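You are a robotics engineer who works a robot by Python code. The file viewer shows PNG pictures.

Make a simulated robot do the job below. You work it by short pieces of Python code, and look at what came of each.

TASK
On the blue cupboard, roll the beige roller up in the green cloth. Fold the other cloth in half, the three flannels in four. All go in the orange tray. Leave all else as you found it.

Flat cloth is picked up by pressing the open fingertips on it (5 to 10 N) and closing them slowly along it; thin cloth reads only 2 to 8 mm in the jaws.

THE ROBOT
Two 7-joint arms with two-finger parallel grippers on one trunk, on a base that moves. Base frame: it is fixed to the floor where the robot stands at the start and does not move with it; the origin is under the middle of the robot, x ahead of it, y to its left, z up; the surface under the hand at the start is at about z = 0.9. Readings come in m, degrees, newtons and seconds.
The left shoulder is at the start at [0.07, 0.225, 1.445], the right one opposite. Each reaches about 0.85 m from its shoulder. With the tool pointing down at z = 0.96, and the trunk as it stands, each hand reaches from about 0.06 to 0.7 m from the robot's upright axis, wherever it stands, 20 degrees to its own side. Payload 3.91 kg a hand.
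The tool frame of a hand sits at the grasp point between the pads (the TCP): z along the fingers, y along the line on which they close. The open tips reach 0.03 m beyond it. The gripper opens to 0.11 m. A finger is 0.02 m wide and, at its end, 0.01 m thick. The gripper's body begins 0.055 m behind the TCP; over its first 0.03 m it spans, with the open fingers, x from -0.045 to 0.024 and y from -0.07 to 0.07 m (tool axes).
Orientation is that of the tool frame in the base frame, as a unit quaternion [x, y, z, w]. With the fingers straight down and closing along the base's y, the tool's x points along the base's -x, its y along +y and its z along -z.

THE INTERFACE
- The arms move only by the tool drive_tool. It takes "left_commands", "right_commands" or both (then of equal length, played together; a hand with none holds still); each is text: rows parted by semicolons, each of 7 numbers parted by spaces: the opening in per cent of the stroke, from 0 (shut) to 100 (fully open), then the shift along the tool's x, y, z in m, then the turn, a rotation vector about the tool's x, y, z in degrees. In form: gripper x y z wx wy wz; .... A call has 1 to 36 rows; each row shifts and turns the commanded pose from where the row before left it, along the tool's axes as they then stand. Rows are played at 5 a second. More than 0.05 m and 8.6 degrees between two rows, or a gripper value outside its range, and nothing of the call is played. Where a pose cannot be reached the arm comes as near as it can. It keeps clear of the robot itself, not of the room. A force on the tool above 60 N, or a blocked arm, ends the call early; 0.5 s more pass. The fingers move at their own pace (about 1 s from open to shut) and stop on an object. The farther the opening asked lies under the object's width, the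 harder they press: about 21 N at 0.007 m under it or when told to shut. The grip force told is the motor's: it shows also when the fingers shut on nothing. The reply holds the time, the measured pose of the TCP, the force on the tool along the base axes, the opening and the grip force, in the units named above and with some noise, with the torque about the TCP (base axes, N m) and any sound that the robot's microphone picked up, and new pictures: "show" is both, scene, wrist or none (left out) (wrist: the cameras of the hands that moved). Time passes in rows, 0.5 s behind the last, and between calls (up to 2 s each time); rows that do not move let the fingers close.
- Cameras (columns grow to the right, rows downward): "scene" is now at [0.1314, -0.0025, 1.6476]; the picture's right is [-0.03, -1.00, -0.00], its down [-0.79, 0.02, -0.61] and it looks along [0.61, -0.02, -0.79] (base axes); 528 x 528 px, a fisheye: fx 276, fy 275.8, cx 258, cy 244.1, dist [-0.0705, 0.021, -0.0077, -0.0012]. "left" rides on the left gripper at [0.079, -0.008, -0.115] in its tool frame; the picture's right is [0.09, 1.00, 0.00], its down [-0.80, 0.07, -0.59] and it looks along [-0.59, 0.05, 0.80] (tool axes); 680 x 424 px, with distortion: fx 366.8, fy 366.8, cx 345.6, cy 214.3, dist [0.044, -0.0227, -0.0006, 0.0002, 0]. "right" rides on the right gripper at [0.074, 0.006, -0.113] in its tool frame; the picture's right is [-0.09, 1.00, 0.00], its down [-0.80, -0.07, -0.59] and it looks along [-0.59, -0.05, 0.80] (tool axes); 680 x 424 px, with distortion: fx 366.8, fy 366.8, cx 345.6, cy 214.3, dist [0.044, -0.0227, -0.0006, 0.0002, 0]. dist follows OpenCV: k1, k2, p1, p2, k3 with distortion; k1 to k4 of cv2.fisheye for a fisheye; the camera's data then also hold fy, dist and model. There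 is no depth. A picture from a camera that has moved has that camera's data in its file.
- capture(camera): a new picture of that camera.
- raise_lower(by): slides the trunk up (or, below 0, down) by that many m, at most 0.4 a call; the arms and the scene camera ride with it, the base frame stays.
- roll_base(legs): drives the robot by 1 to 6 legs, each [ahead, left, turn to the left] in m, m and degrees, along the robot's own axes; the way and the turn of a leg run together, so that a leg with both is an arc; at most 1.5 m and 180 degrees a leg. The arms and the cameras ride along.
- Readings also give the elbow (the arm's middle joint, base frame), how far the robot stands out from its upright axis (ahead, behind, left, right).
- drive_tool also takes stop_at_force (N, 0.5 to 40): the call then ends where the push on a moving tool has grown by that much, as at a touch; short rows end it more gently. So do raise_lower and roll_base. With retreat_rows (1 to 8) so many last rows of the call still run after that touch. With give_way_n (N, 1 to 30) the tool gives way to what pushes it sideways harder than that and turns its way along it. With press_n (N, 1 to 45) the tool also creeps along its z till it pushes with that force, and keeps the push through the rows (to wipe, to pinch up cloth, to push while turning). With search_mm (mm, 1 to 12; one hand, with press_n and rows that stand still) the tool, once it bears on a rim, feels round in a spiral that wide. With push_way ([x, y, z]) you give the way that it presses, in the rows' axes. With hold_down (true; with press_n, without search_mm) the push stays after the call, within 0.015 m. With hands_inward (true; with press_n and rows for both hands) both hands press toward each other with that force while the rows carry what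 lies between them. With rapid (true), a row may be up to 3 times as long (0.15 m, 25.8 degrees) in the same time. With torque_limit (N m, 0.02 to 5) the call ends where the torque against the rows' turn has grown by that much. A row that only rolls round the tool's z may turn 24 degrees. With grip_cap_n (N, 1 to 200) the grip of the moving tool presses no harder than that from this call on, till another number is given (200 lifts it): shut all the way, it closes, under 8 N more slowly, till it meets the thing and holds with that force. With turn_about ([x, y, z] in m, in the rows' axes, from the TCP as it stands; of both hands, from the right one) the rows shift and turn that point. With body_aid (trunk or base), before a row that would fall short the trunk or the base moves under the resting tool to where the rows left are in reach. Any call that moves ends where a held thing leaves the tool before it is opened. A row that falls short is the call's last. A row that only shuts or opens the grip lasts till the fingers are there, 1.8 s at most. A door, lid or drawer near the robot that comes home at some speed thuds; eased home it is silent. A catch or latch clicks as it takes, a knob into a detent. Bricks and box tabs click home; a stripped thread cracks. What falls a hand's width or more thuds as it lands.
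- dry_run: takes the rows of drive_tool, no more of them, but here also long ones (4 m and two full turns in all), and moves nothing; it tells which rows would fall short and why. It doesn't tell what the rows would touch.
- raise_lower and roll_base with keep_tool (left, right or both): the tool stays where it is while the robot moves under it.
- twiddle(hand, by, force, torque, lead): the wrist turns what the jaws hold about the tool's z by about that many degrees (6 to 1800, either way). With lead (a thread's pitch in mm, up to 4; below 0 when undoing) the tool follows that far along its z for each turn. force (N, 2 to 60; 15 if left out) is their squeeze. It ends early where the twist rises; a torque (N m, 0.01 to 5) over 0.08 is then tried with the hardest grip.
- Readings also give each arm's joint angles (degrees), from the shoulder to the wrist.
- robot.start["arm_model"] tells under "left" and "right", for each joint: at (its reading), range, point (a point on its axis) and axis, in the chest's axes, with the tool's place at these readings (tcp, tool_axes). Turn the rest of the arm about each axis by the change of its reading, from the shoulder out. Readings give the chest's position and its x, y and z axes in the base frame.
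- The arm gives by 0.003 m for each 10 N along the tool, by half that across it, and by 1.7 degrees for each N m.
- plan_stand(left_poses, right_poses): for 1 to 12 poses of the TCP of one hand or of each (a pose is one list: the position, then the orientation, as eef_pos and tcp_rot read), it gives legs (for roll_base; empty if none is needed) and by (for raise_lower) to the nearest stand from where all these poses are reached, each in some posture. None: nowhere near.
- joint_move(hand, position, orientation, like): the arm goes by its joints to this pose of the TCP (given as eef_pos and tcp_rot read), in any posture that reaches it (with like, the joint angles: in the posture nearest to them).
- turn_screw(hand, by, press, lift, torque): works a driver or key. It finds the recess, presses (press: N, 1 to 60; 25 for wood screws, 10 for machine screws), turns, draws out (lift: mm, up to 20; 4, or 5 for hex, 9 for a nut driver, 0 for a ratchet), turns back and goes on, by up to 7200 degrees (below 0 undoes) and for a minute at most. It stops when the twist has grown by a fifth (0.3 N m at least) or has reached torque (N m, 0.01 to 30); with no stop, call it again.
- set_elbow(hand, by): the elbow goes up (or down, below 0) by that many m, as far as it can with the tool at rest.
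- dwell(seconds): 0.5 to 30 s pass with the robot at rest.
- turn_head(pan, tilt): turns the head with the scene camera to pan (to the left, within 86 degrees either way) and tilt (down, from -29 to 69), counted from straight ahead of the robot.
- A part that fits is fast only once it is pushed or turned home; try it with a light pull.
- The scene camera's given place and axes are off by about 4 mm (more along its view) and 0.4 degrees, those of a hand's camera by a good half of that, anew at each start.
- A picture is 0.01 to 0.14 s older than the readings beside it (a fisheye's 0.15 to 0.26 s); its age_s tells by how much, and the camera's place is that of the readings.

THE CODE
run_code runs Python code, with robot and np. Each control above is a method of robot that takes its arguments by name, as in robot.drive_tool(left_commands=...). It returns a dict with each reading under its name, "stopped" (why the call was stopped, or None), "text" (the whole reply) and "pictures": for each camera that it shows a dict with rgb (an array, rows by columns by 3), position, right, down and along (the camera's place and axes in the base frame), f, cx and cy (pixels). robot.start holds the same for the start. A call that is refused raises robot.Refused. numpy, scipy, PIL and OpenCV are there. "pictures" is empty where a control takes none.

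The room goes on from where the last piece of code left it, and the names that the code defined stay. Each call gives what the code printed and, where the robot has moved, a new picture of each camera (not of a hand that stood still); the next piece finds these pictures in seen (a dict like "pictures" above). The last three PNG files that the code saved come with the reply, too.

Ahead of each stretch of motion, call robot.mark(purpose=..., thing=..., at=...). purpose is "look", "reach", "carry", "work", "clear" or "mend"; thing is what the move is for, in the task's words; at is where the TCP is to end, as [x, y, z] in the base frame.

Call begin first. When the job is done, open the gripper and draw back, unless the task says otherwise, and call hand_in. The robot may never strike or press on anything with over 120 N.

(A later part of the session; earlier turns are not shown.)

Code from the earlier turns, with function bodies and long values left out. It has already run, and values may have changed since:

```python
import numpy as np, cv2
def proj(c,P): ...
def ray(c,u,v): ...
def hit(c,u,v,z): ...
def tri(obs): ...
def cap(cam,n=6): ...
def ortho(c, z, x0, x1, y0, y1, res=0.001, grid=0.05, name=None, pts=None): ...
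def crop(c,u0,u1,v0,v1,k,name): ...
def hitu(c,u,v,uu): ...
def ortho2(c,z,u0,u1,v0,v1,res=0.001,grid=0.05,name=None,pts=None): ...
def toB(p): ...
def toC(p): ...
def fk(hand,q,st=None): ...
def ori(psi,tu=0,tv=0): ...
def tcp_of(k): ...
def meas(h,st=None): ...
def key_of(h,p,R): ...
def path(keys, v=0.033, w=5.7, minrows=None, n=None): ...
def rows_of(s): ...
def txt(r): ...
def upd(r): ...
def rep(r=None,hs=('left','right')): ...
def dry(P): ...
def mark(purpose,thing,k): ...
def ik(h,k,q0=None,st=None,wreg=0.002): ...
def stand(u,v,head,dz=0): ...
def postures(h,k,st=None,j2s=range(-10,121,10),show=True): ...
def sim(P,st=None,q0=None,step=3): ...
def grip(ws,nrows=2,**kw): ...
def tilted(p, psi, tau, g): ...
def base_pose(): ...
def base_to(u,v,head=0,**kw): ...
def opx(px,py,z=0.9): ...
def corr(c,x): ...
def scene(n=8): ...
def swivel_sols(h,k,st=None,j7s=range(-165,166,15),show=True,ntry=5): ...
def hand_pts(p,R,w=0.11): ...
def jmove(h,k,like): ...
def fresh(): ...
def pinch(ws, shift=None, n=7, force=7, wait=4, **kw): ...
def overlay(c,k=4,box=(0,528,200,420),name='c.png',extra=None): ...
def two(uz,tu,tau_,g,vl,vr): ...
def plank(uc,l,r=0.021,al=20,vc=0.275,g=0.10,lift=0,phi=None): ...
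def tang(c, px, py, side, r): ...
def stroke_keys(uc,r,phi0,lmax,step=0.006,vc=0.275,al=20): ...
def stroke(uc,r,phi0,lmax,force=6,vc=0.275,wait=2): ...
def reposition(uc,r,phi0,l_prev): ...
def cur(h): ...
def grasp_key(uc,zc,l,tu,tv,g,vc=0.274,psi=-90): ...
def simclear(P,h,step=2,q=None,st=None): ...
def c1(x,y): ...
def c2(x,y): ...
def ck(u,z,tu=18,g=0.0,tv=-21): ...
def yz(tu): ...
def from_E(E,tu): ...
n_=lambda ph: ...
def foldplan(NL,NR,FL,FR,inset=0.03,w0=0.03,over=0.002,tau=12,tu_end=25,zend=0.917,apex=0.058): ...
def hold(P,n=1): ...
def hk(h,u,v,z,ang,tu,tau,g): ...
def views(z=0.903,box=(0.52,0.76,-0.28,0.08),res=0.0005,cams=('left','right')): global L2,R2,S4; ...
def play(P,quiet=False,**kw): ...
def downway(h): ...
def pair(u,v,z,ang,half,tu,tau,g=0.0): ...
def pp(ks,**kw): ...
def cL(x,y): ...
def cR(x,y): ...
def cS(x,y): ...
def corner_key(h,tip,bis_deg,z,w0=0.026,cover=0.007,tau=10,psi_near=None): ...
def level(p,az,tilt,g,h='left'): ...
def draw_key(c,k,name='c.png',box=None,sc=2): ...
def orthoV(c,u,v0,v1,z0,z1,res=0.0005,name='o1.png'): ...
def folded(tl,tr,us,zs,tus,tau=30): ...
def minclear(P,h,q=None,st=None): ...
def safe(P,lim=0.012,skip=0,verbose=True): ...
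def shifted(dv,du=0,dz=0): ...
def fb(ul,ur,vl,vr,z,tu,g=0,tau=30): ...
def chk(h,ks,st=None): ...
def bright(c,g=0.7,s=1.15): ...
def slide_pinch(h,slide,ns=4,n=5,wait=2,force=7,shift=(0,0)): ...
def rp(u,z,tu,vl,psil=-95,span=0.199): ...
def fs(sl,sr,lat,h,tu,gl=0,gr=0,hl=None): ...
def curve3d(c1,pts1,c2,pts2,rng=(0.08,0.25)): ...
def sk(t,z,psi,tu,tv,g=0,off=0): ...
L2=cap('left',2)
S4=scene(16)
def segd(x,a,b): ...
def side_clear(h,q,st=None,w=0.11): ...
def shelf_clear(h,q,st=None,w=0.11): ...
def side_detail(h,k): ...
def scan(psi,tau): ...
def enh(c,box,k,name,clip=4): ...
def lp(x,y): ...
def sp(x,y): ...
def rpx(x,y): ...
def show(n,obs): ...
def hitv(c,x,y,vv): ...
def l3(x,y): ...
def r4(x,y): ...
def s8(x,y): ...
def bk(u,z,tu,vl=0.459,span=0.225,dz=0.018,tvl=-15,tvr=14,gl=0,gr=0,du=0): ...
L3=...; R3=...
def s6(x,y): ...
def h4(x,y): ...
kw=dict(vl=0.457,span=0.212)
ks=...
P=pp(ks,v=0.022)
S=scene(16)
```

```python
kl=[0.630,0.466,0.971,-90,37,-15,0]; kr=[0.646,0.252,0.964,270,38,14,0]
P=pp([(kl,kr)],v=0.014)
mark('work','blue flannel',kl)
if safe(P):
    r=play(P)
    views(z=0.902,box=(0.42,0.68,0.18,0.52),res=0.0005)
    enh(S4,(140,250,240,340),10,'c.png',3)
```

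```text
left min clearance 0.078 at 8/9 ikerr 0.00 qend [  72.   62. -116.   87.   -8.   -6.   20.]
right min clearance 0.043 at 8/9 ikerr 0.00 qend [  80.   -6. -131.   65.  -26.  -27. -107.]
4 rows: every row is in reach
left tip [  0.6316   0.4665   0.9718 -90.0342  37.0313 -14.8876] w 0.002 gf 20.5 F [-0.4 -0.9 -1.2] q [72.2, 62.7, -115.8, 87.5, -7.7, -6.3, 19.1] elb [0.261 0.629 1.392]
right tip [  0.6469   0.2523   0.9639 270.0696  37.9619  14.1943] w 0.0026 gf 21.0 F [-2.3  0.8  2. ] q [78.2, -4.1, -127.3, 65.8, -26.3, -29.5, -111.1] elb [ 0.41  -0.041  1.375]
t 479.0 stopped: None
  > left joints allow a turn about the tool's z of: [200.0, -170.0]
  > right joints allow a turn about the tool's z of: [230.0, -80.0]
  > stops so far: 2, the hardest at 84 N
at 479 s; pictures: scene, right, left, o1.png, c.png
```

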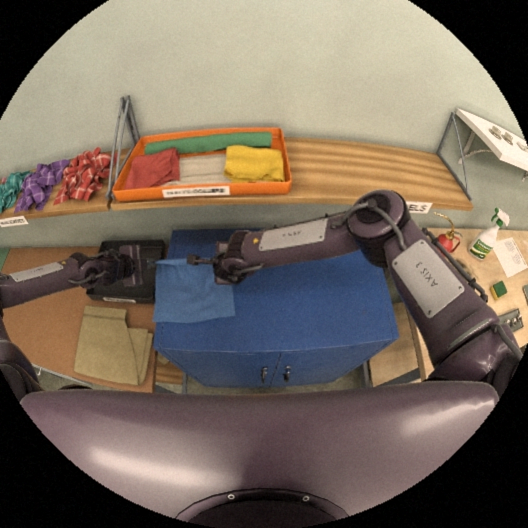

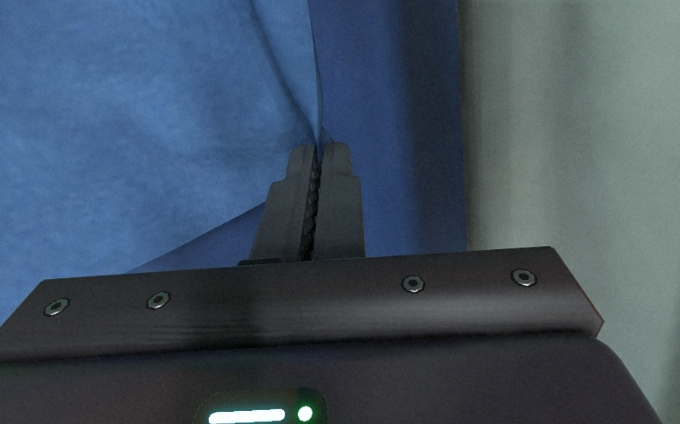

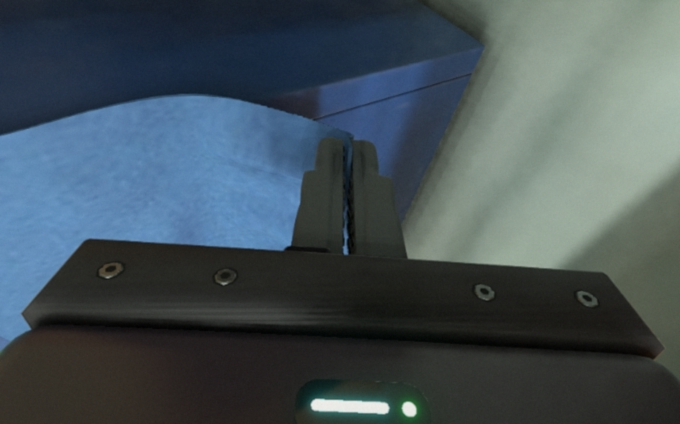

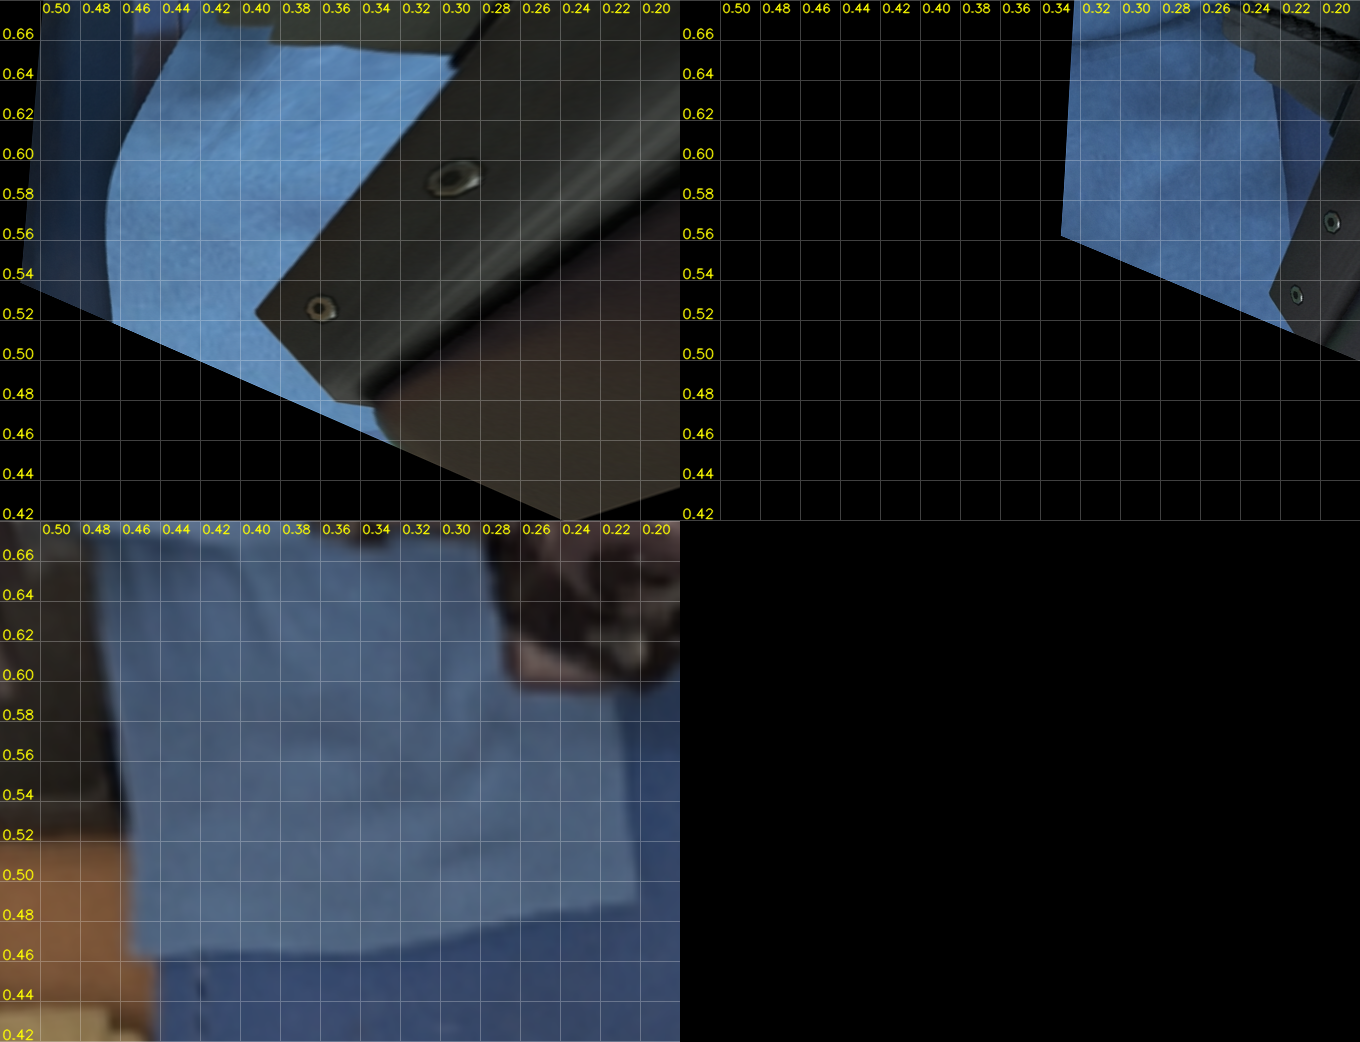

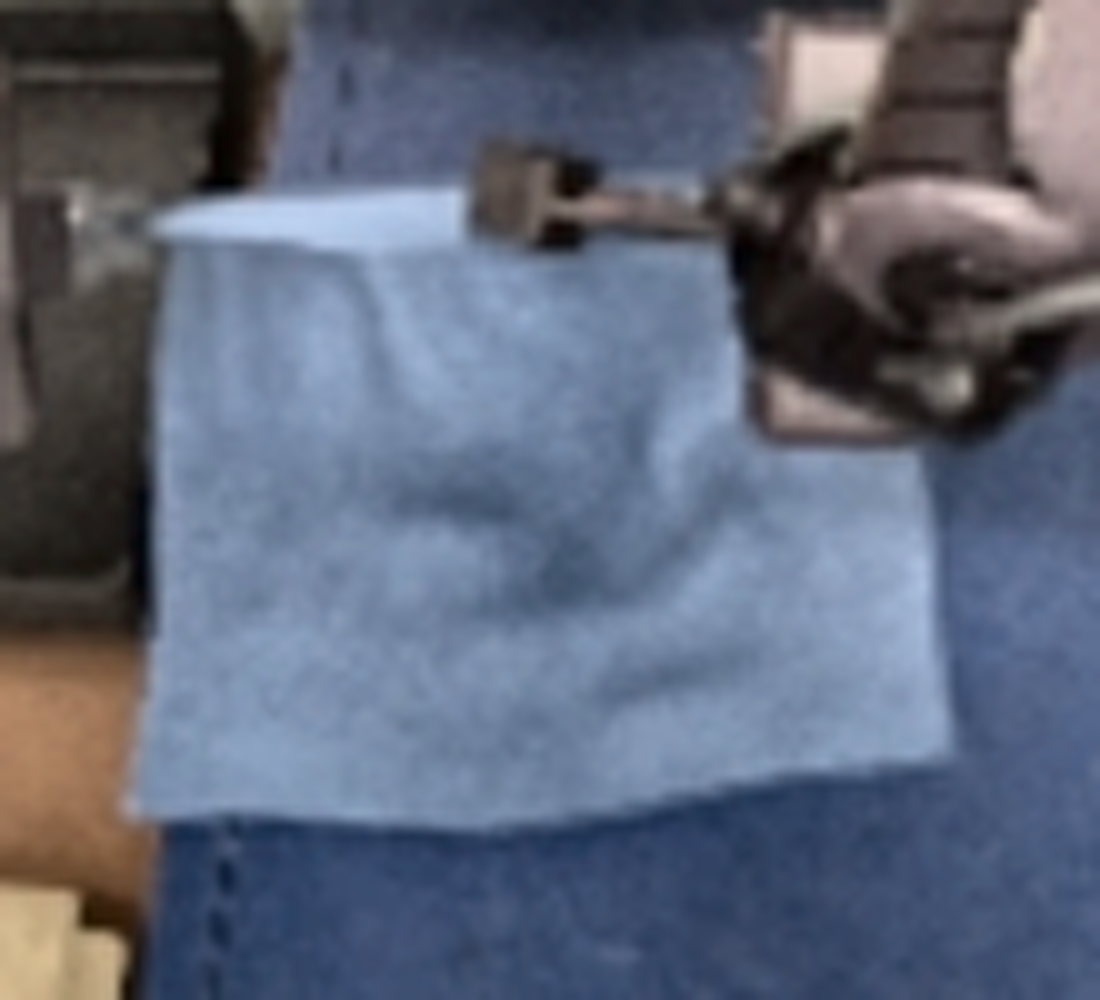

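```python
kl=[0.660,0.490,0.962,-90,40,-15,0]; kr=[0.650,0.276,0.962,270,39,14,0]
P=pp([(kl,kr)],v=0.012)
mark('work','blue flannel',kl)
if safe(P):
    r=play(P)
    views(z=0.902,box=(0.42,0.68,0.18,0.52),res=0.0005)
    enh(S4,(140,250,240,340),10,'c.png',3)
```

```text
left min clearance 0.076 at 0/9 ikerr 0.00 qend [  69.   59. -115.   77.   -3.   -1.   19.]
right min clearance 0.042 at 0/9 ikerr 0.00 qend [  76.   -9. -127.   59.  -27.  -29. -112.]
4 rows: every row is in reach
left tip [  0.6594   0.4902   0.9622 -90.0562  39.8359 -15.1986] w 0.002 gf 20.8 F [-2.1 -2.7 -0.8] q [69.6, 59.7, -115.2, 78.9, -3.3, -1.7, 18.6] elb [0.272 0.621 1.38 ]
right tip [  0.6496   0.276    0.9628 269.9204  39.3049  13.7327] w 0.0026 gf 21.3 F [-2.   1.3  2. ] q [74.6, -6.9, -123.3, 60.6, -27.5, -31.5, -115.1] elb [ 0.403 -0.026  1.357]
t 480.4 stopped: None
  > left joints allow a turn about the tool's z of: [200.0, -170.0]
  > right joints allow a turn about the tool's z of: [210.0, -80.0]
  > stops so far: 2, the hardest at 84 N
at 480 s; pictures: scene, right, left, o1.png, c.png
```

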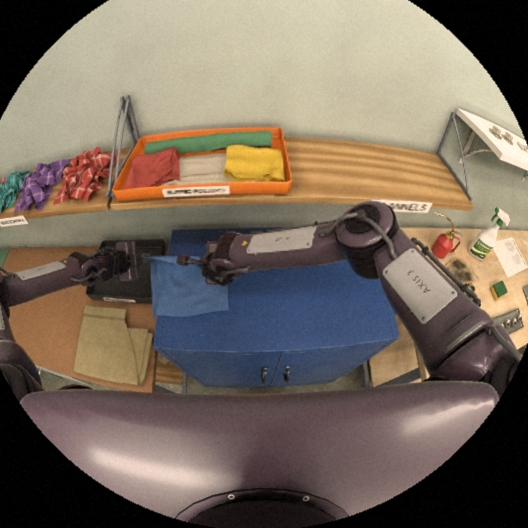

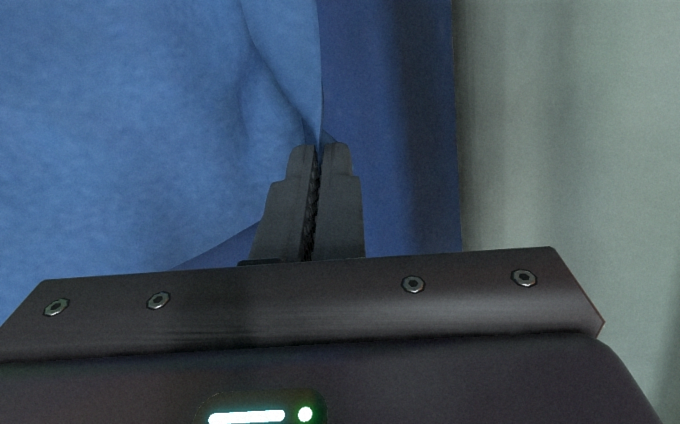

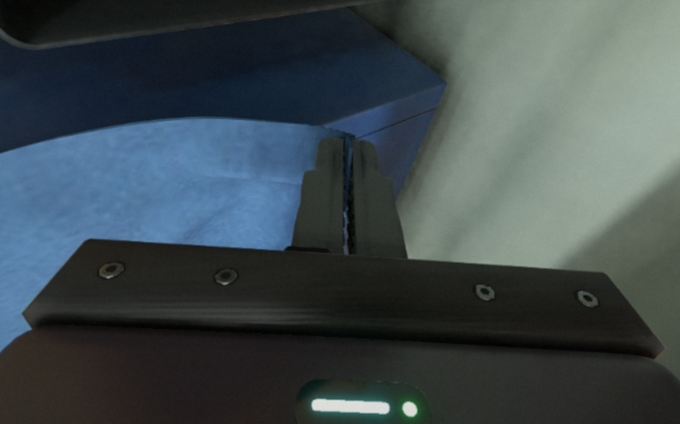

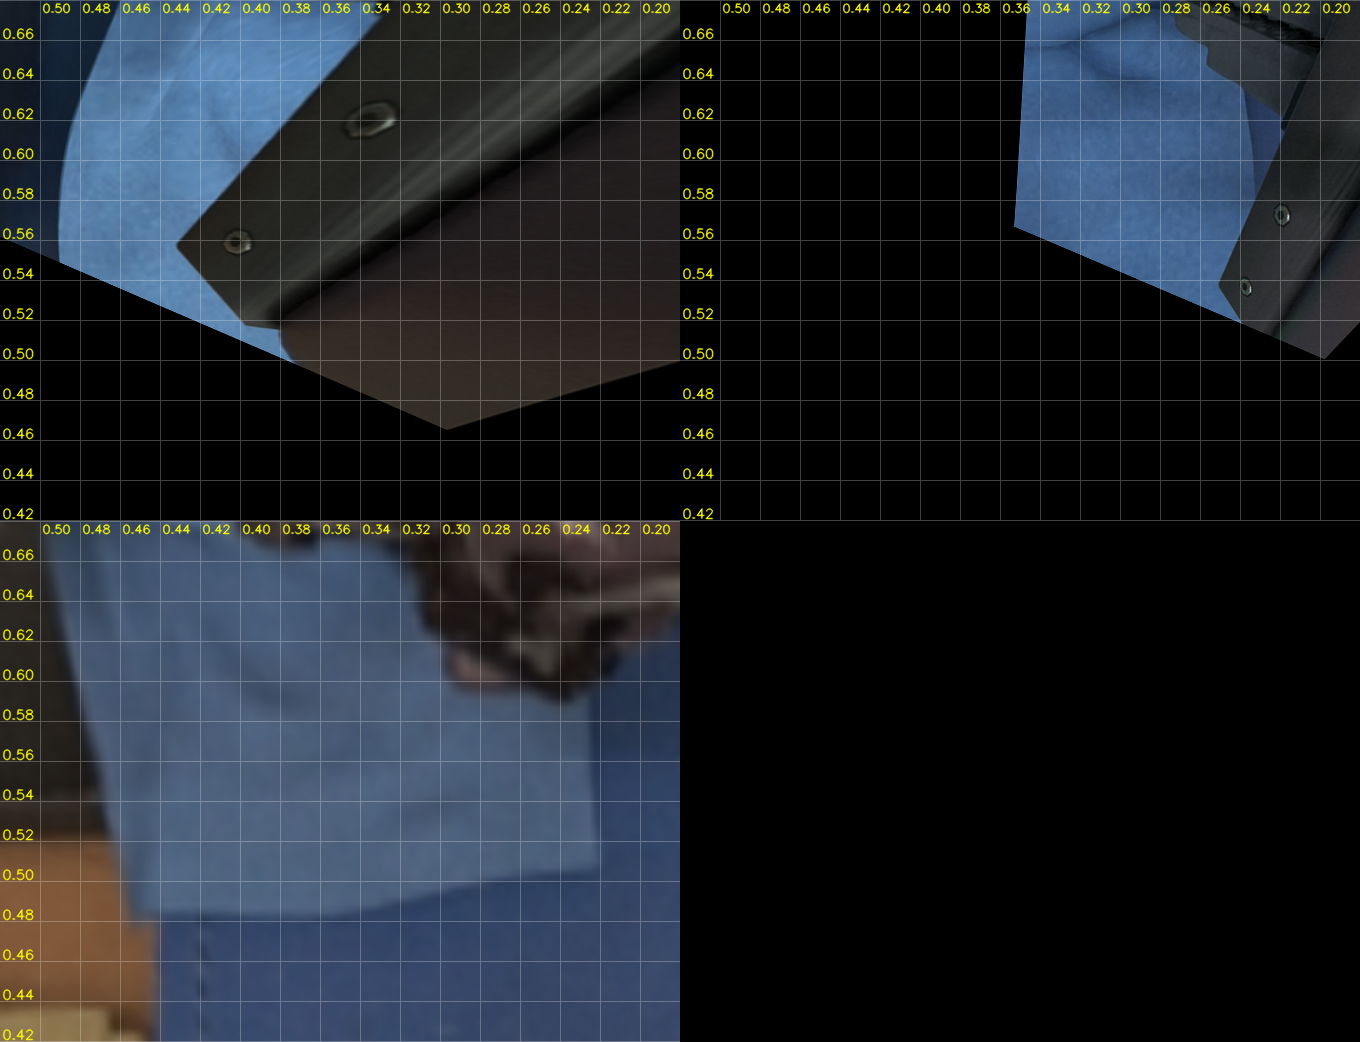

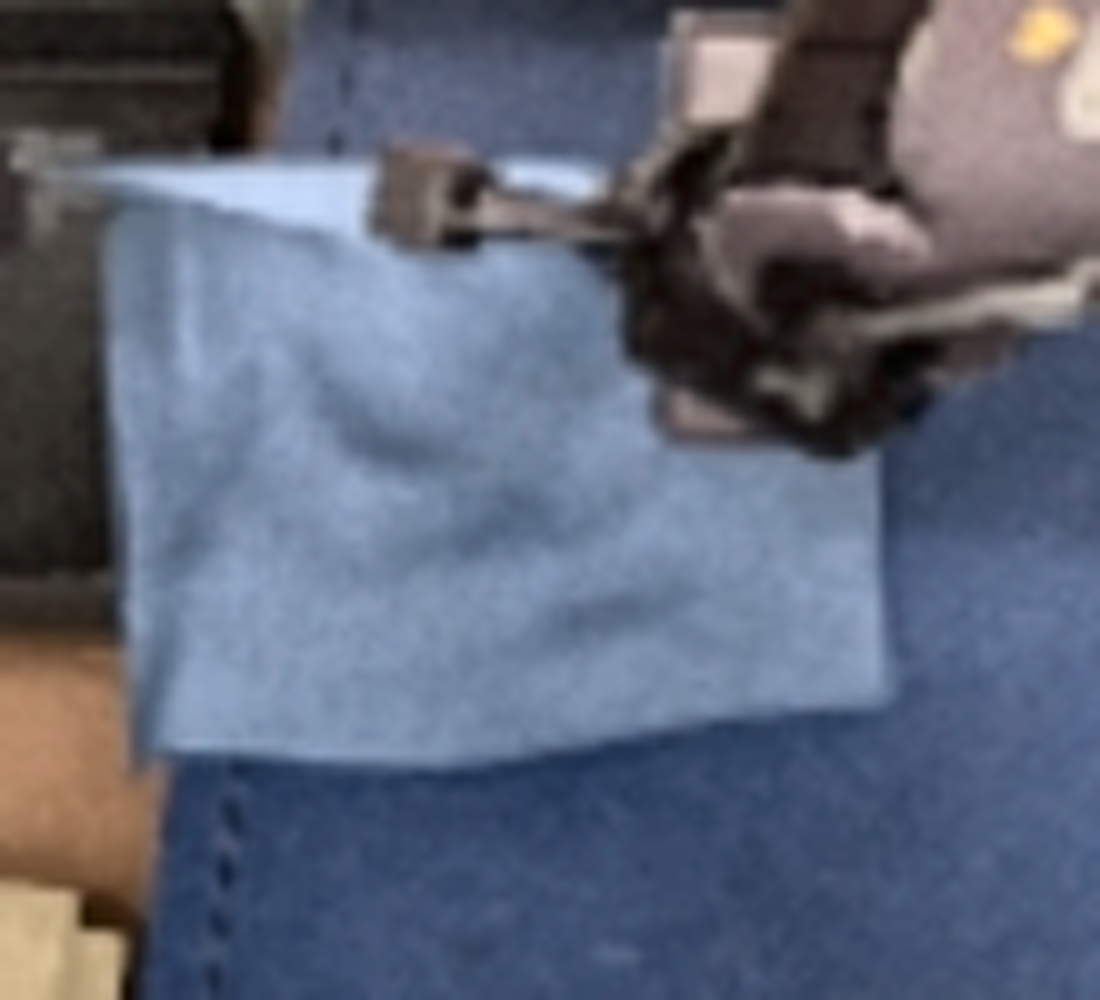

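```python
Rk=[[0.635,0.268,0.967,272,37,14,0],[0.612,0.260,0.967,274,33,14,0],[0.583,0.253,0.956,275,28,14,0],[0.558,0.247,0.934,275,24,14,0],[0.550,0.2455,0.916,275,22,14,0]]
Lk=[[0.628,0.480,0.978,-88,37,-15,0],[0.590,0.472,0.984,-86,33,-15,0],[0.549,0.463,0.969,-85,29,-15,0],[0.517,0.4575,0.941,-85,26,-15,0],[0.507,0.456,0.916,-85,25,-15,0]]
P=path({'right':Rk,'left':Lk},v=0.02)
print(np.linalg.norm(P['left'][:,:3]-P['right'][:,:3],axis=1).round(3))
mark('work','blue flannel',Lk[-1])
if safe(P):
    r=play(P)
    views(z=0.904,box=(0.44,0.68,0.18,0.52),res=0.0005)
    enh(S4,(140,250,250,340),10,'c.png',3)
```

```text
[0.215 0.213 0.212 0.213 0.214 0.214 0.213 0.214 0.214 0.215 0.215]
right min clearance 0.046 at 3/21 ikerr 0.00 qend [  74.   -0. -123.   72.  -34.  -23. -115.]
left min clearance 0.074 at 3/21 ikerr 0.00 qend [  68.   68. -119.   97.  -11.   -9.   24.]
10 rows: every row is in reach
right tip [  0.5508   0.245    0.9155 274.9539  21.937   14.0112] w 0.0026 gf 21.9 F [-2.   2.9  0.1] q [73.9, -0.1, -122.9, 72.5, -33.6, -23.4, -114.6] elb [ 0.407 -0.061  1.353]
left tip [  0.5069   0.4554   0.9152 -84.8792  25.2183 -14.6814] w 0.002 gf 21.0 F [-0.3 -2.9  1.2] q [66.8, 68.9, -118.9, 97.9, -10.6, -9.7, 23.2] elb [0.229 0.644 1.388]
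t 482.8 stopped: None
  > left joints allow a turn about the tool's z of: [200.0, -150.0]
  > right joints allow a turn about the tool's z of: [270.0, -80.0]
  > stops so far: 2, the hardest at 84 N
at 483 s; pictures: scene, right, left, o1.png, c.png
```

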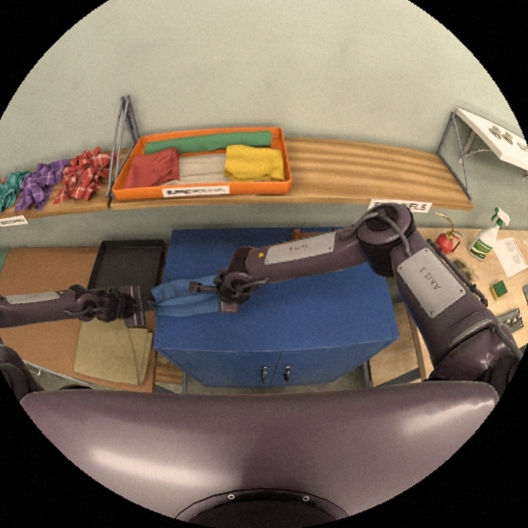

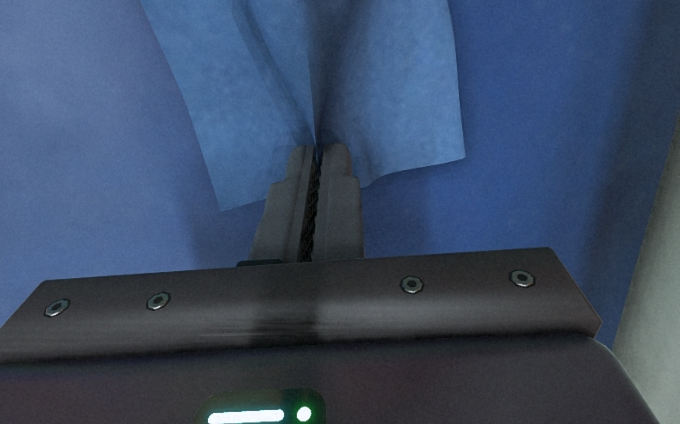

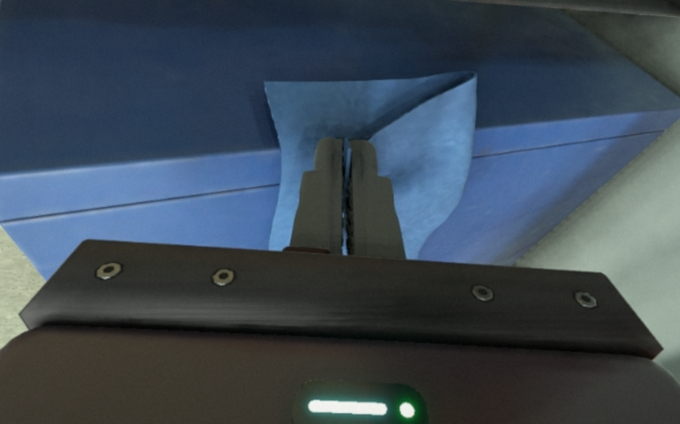

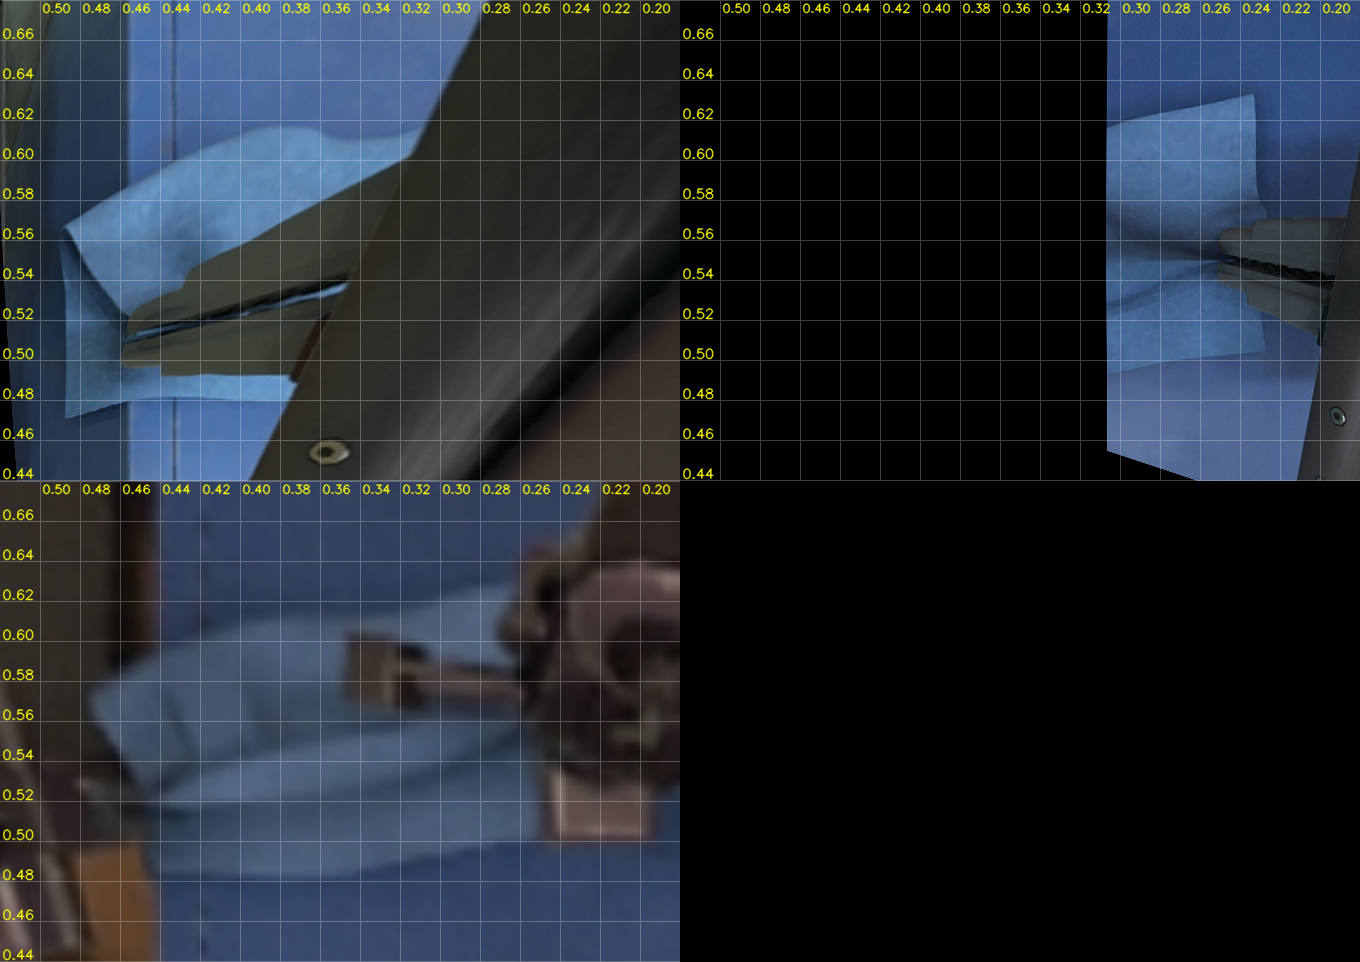

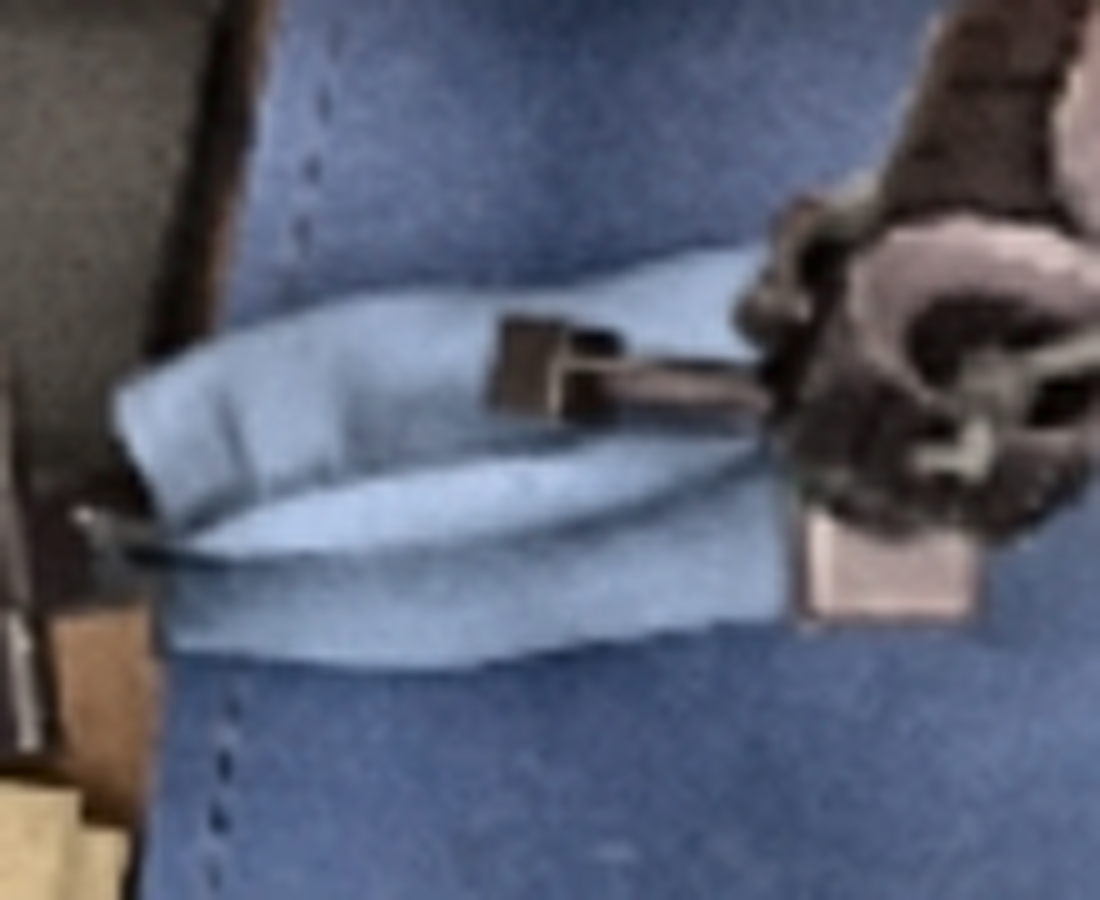

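```python
def s10(x,y): return (140+x/10-0.5,250+y/10-0.5)
G=cur('left')[:3]
show('fold end',[(L2,475,73),(S4,*s10(115,405))])
show('near corner',[(L2,265,82),(S4,*s10(168,648))])
enh(L2,(230,510,40,270),5,'l.png',3)
```

```text
fold end [0.577 0.481 0.892] [array([-4.6,  0.3]), array([-0.3, -0.6])] dist 0.078
near corner [0.492 0.458 0.865] [array([17.1,  4.6]), array([-0.2,  2.5])] dist 0.053
at 483 s; pictures: l.png
```

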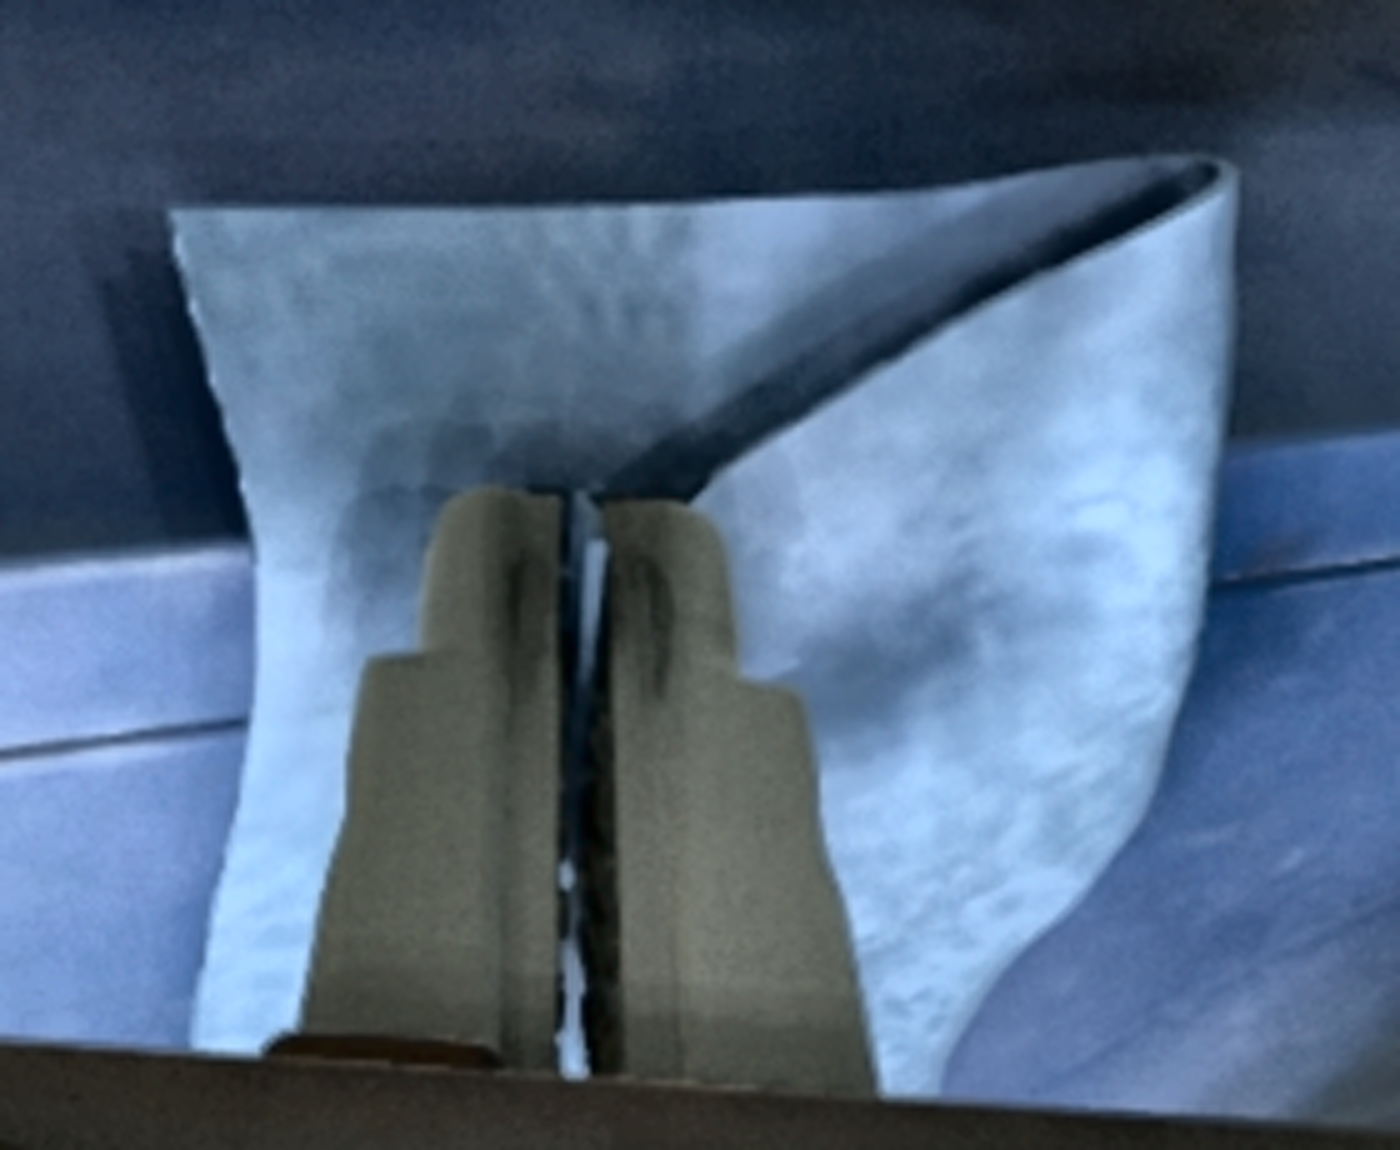

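```python
kl=[0.526,0.4595,0.917,-85,26,-15,0]
P=path({'left':[kl]},v=0.008)
mark('work','blue flannel',kl)
if safe(P):
    r=play(P)
    views(z=0.904,box=(0.44,0.68,0.18,0.52),res=0.0005)
    enh(L2,(200,510,20,270),4,'l.png',3)
```

```text
left min clearance 0.150 at 6/7 ikerr 0.00 qend [  67.   67. -118.   94.  -11.   -8.   24.]
3 rows: every row is in reach
left tip [  0.526    0.4596   0.9173 -84.8604  25.8072 -14.7811] w 0.002 gf 21.0 F [-1.1 -2.9 -0.3] q [69.3, 66.9, -120.4, 95.1, -11.0, -7.9, 24.5] elb [0.239 0.64  1.389]
t 483.9 stopped: None
  > left joints allow a turn about the tool's z of: [200.0, -160.0]
  > stops so far: 2, the hardest at 84 N
at 484 s; pictures: scene, left, o1.png, l.png
```

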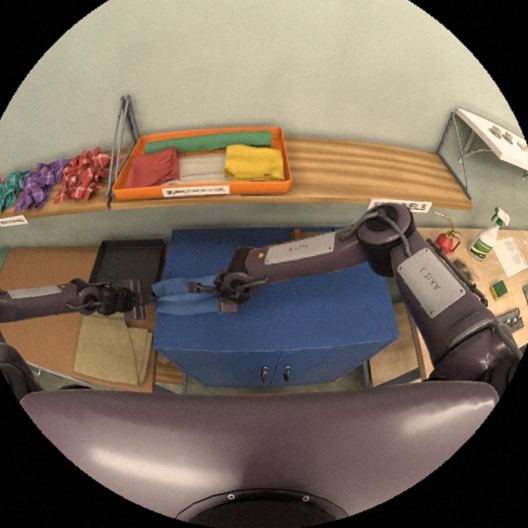

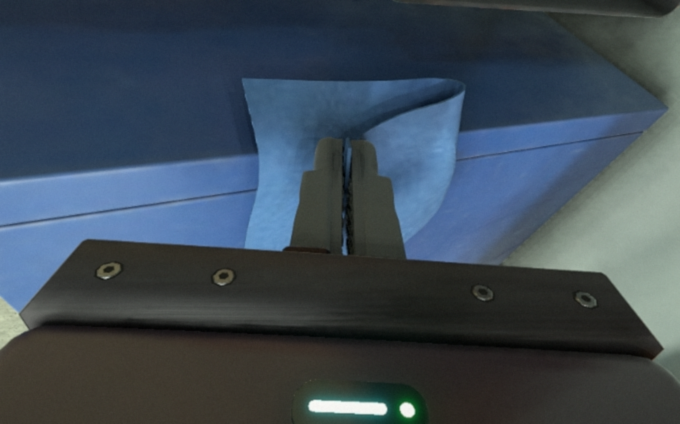

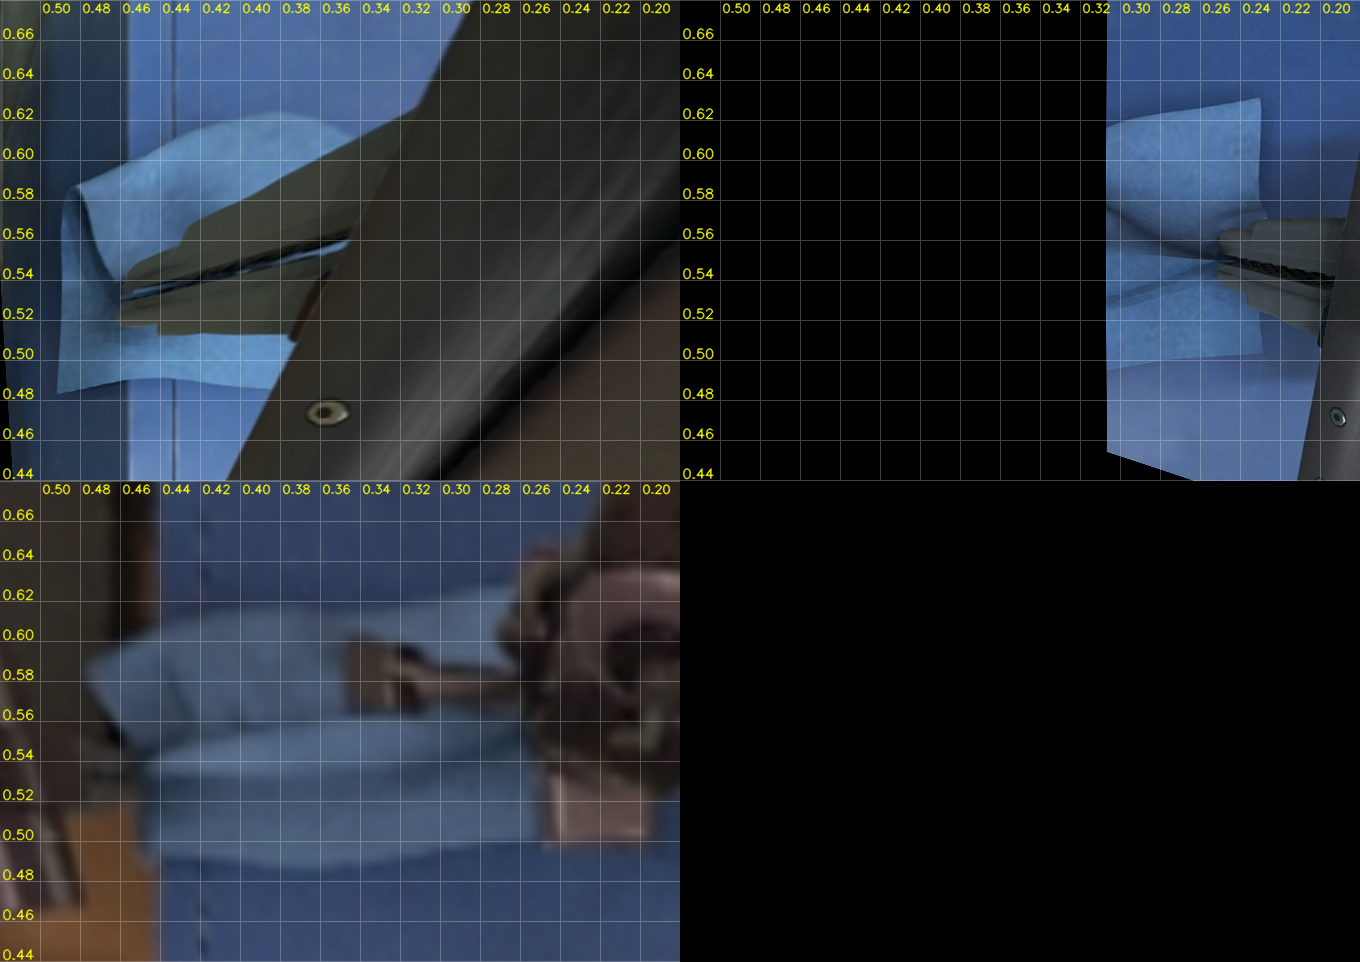

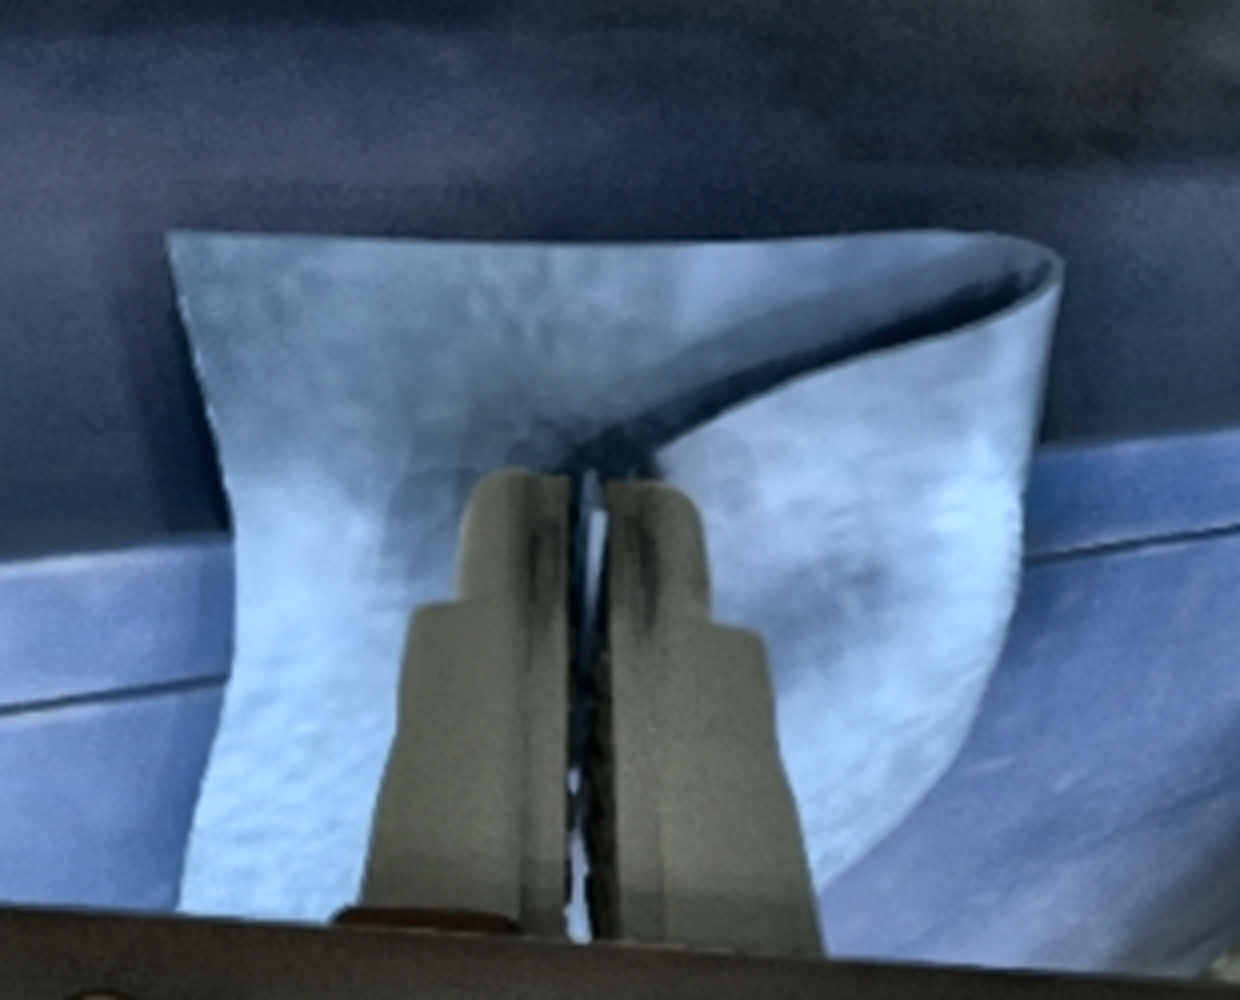

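```python
kr=cur('right'); kl=cur('left')
mark('clear','blue flannel',[0.43,-0.16,1.04,235,20,5,0.04])
r=grip({'left':0.03,'right':0.04},nrows=3,quiet=True)
Rk=[[0.548,0.243,0.945,275,22,14,0.04],[0.53,0.20,0.985,270,22,13,0.04],[0.48,0.04,1.02,255,21,9,0.04],[0.43,-0.16,1.04,235,20,5,0.04]]
Lk=[[0.517,0.463,0.945,-85,26,-16,0.032],[0.516,0.485,0.965,-100,25,-24,0.04],[0.528,0.525,0.95,-135,22,-44,0.052],level([0.535,0.525,0.922],-72,62,0.06)]
P=path({'right':Rk,'left':Lk},v=0.033,w=6.5)
if safe(P):
    r=play(P)
    views(z=0.903,box=(0.44,0.68,0.18,0.52),res=0.0005,cams=('left',))
    enh(S4,(140,250,250,340),10,'c.png',3)
    enh(L2,(100,600,0,280),2.5,'l.png',2)
```

```text
right min clearance 0.067 at 3/33 ikerr 0.00 qend [  98.   89. -130.  128.  -43.  -24. -118.]
left min clearance 0.131 at 8/33 ikerr 0.00 qend [  42.   48. -102.   30.   20.   75.  -30.]
16 rows: every row is in reach
right tip [  0.4302  -0.1614   1.0391 235.3463  20.3114   5.0446] w 0.0405 gf 0.0 F [ 0.1 -0.2  0.3] q [89.4, 89.8, -121.1, 128.5, -42.3, -25.1, -119.1] elb [ 0.141 -0.38   1.435]
left tip [   0.535     0.5248    0.9224 -162.2211   19.2557  -58.7058] w 0.06 gf 0.2 F [-0.3 -1.2 -1.6] q [42.0, 48.8, -102.5, 31.6, 19.7, 73.9, -30.3] elb [0.257 0.584 1.285]
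t 489.1 stopped: None
  > left joints allow a turn about the tool's z of: [160.0, -250.0]
  > right joints allow a turn about the tool's z of: [290.0, -50.0]
  > stops so far: 2, the hardest at 84 N
at 489 s; pictures: scene, right, left, o1.png, c.png, l.png
```

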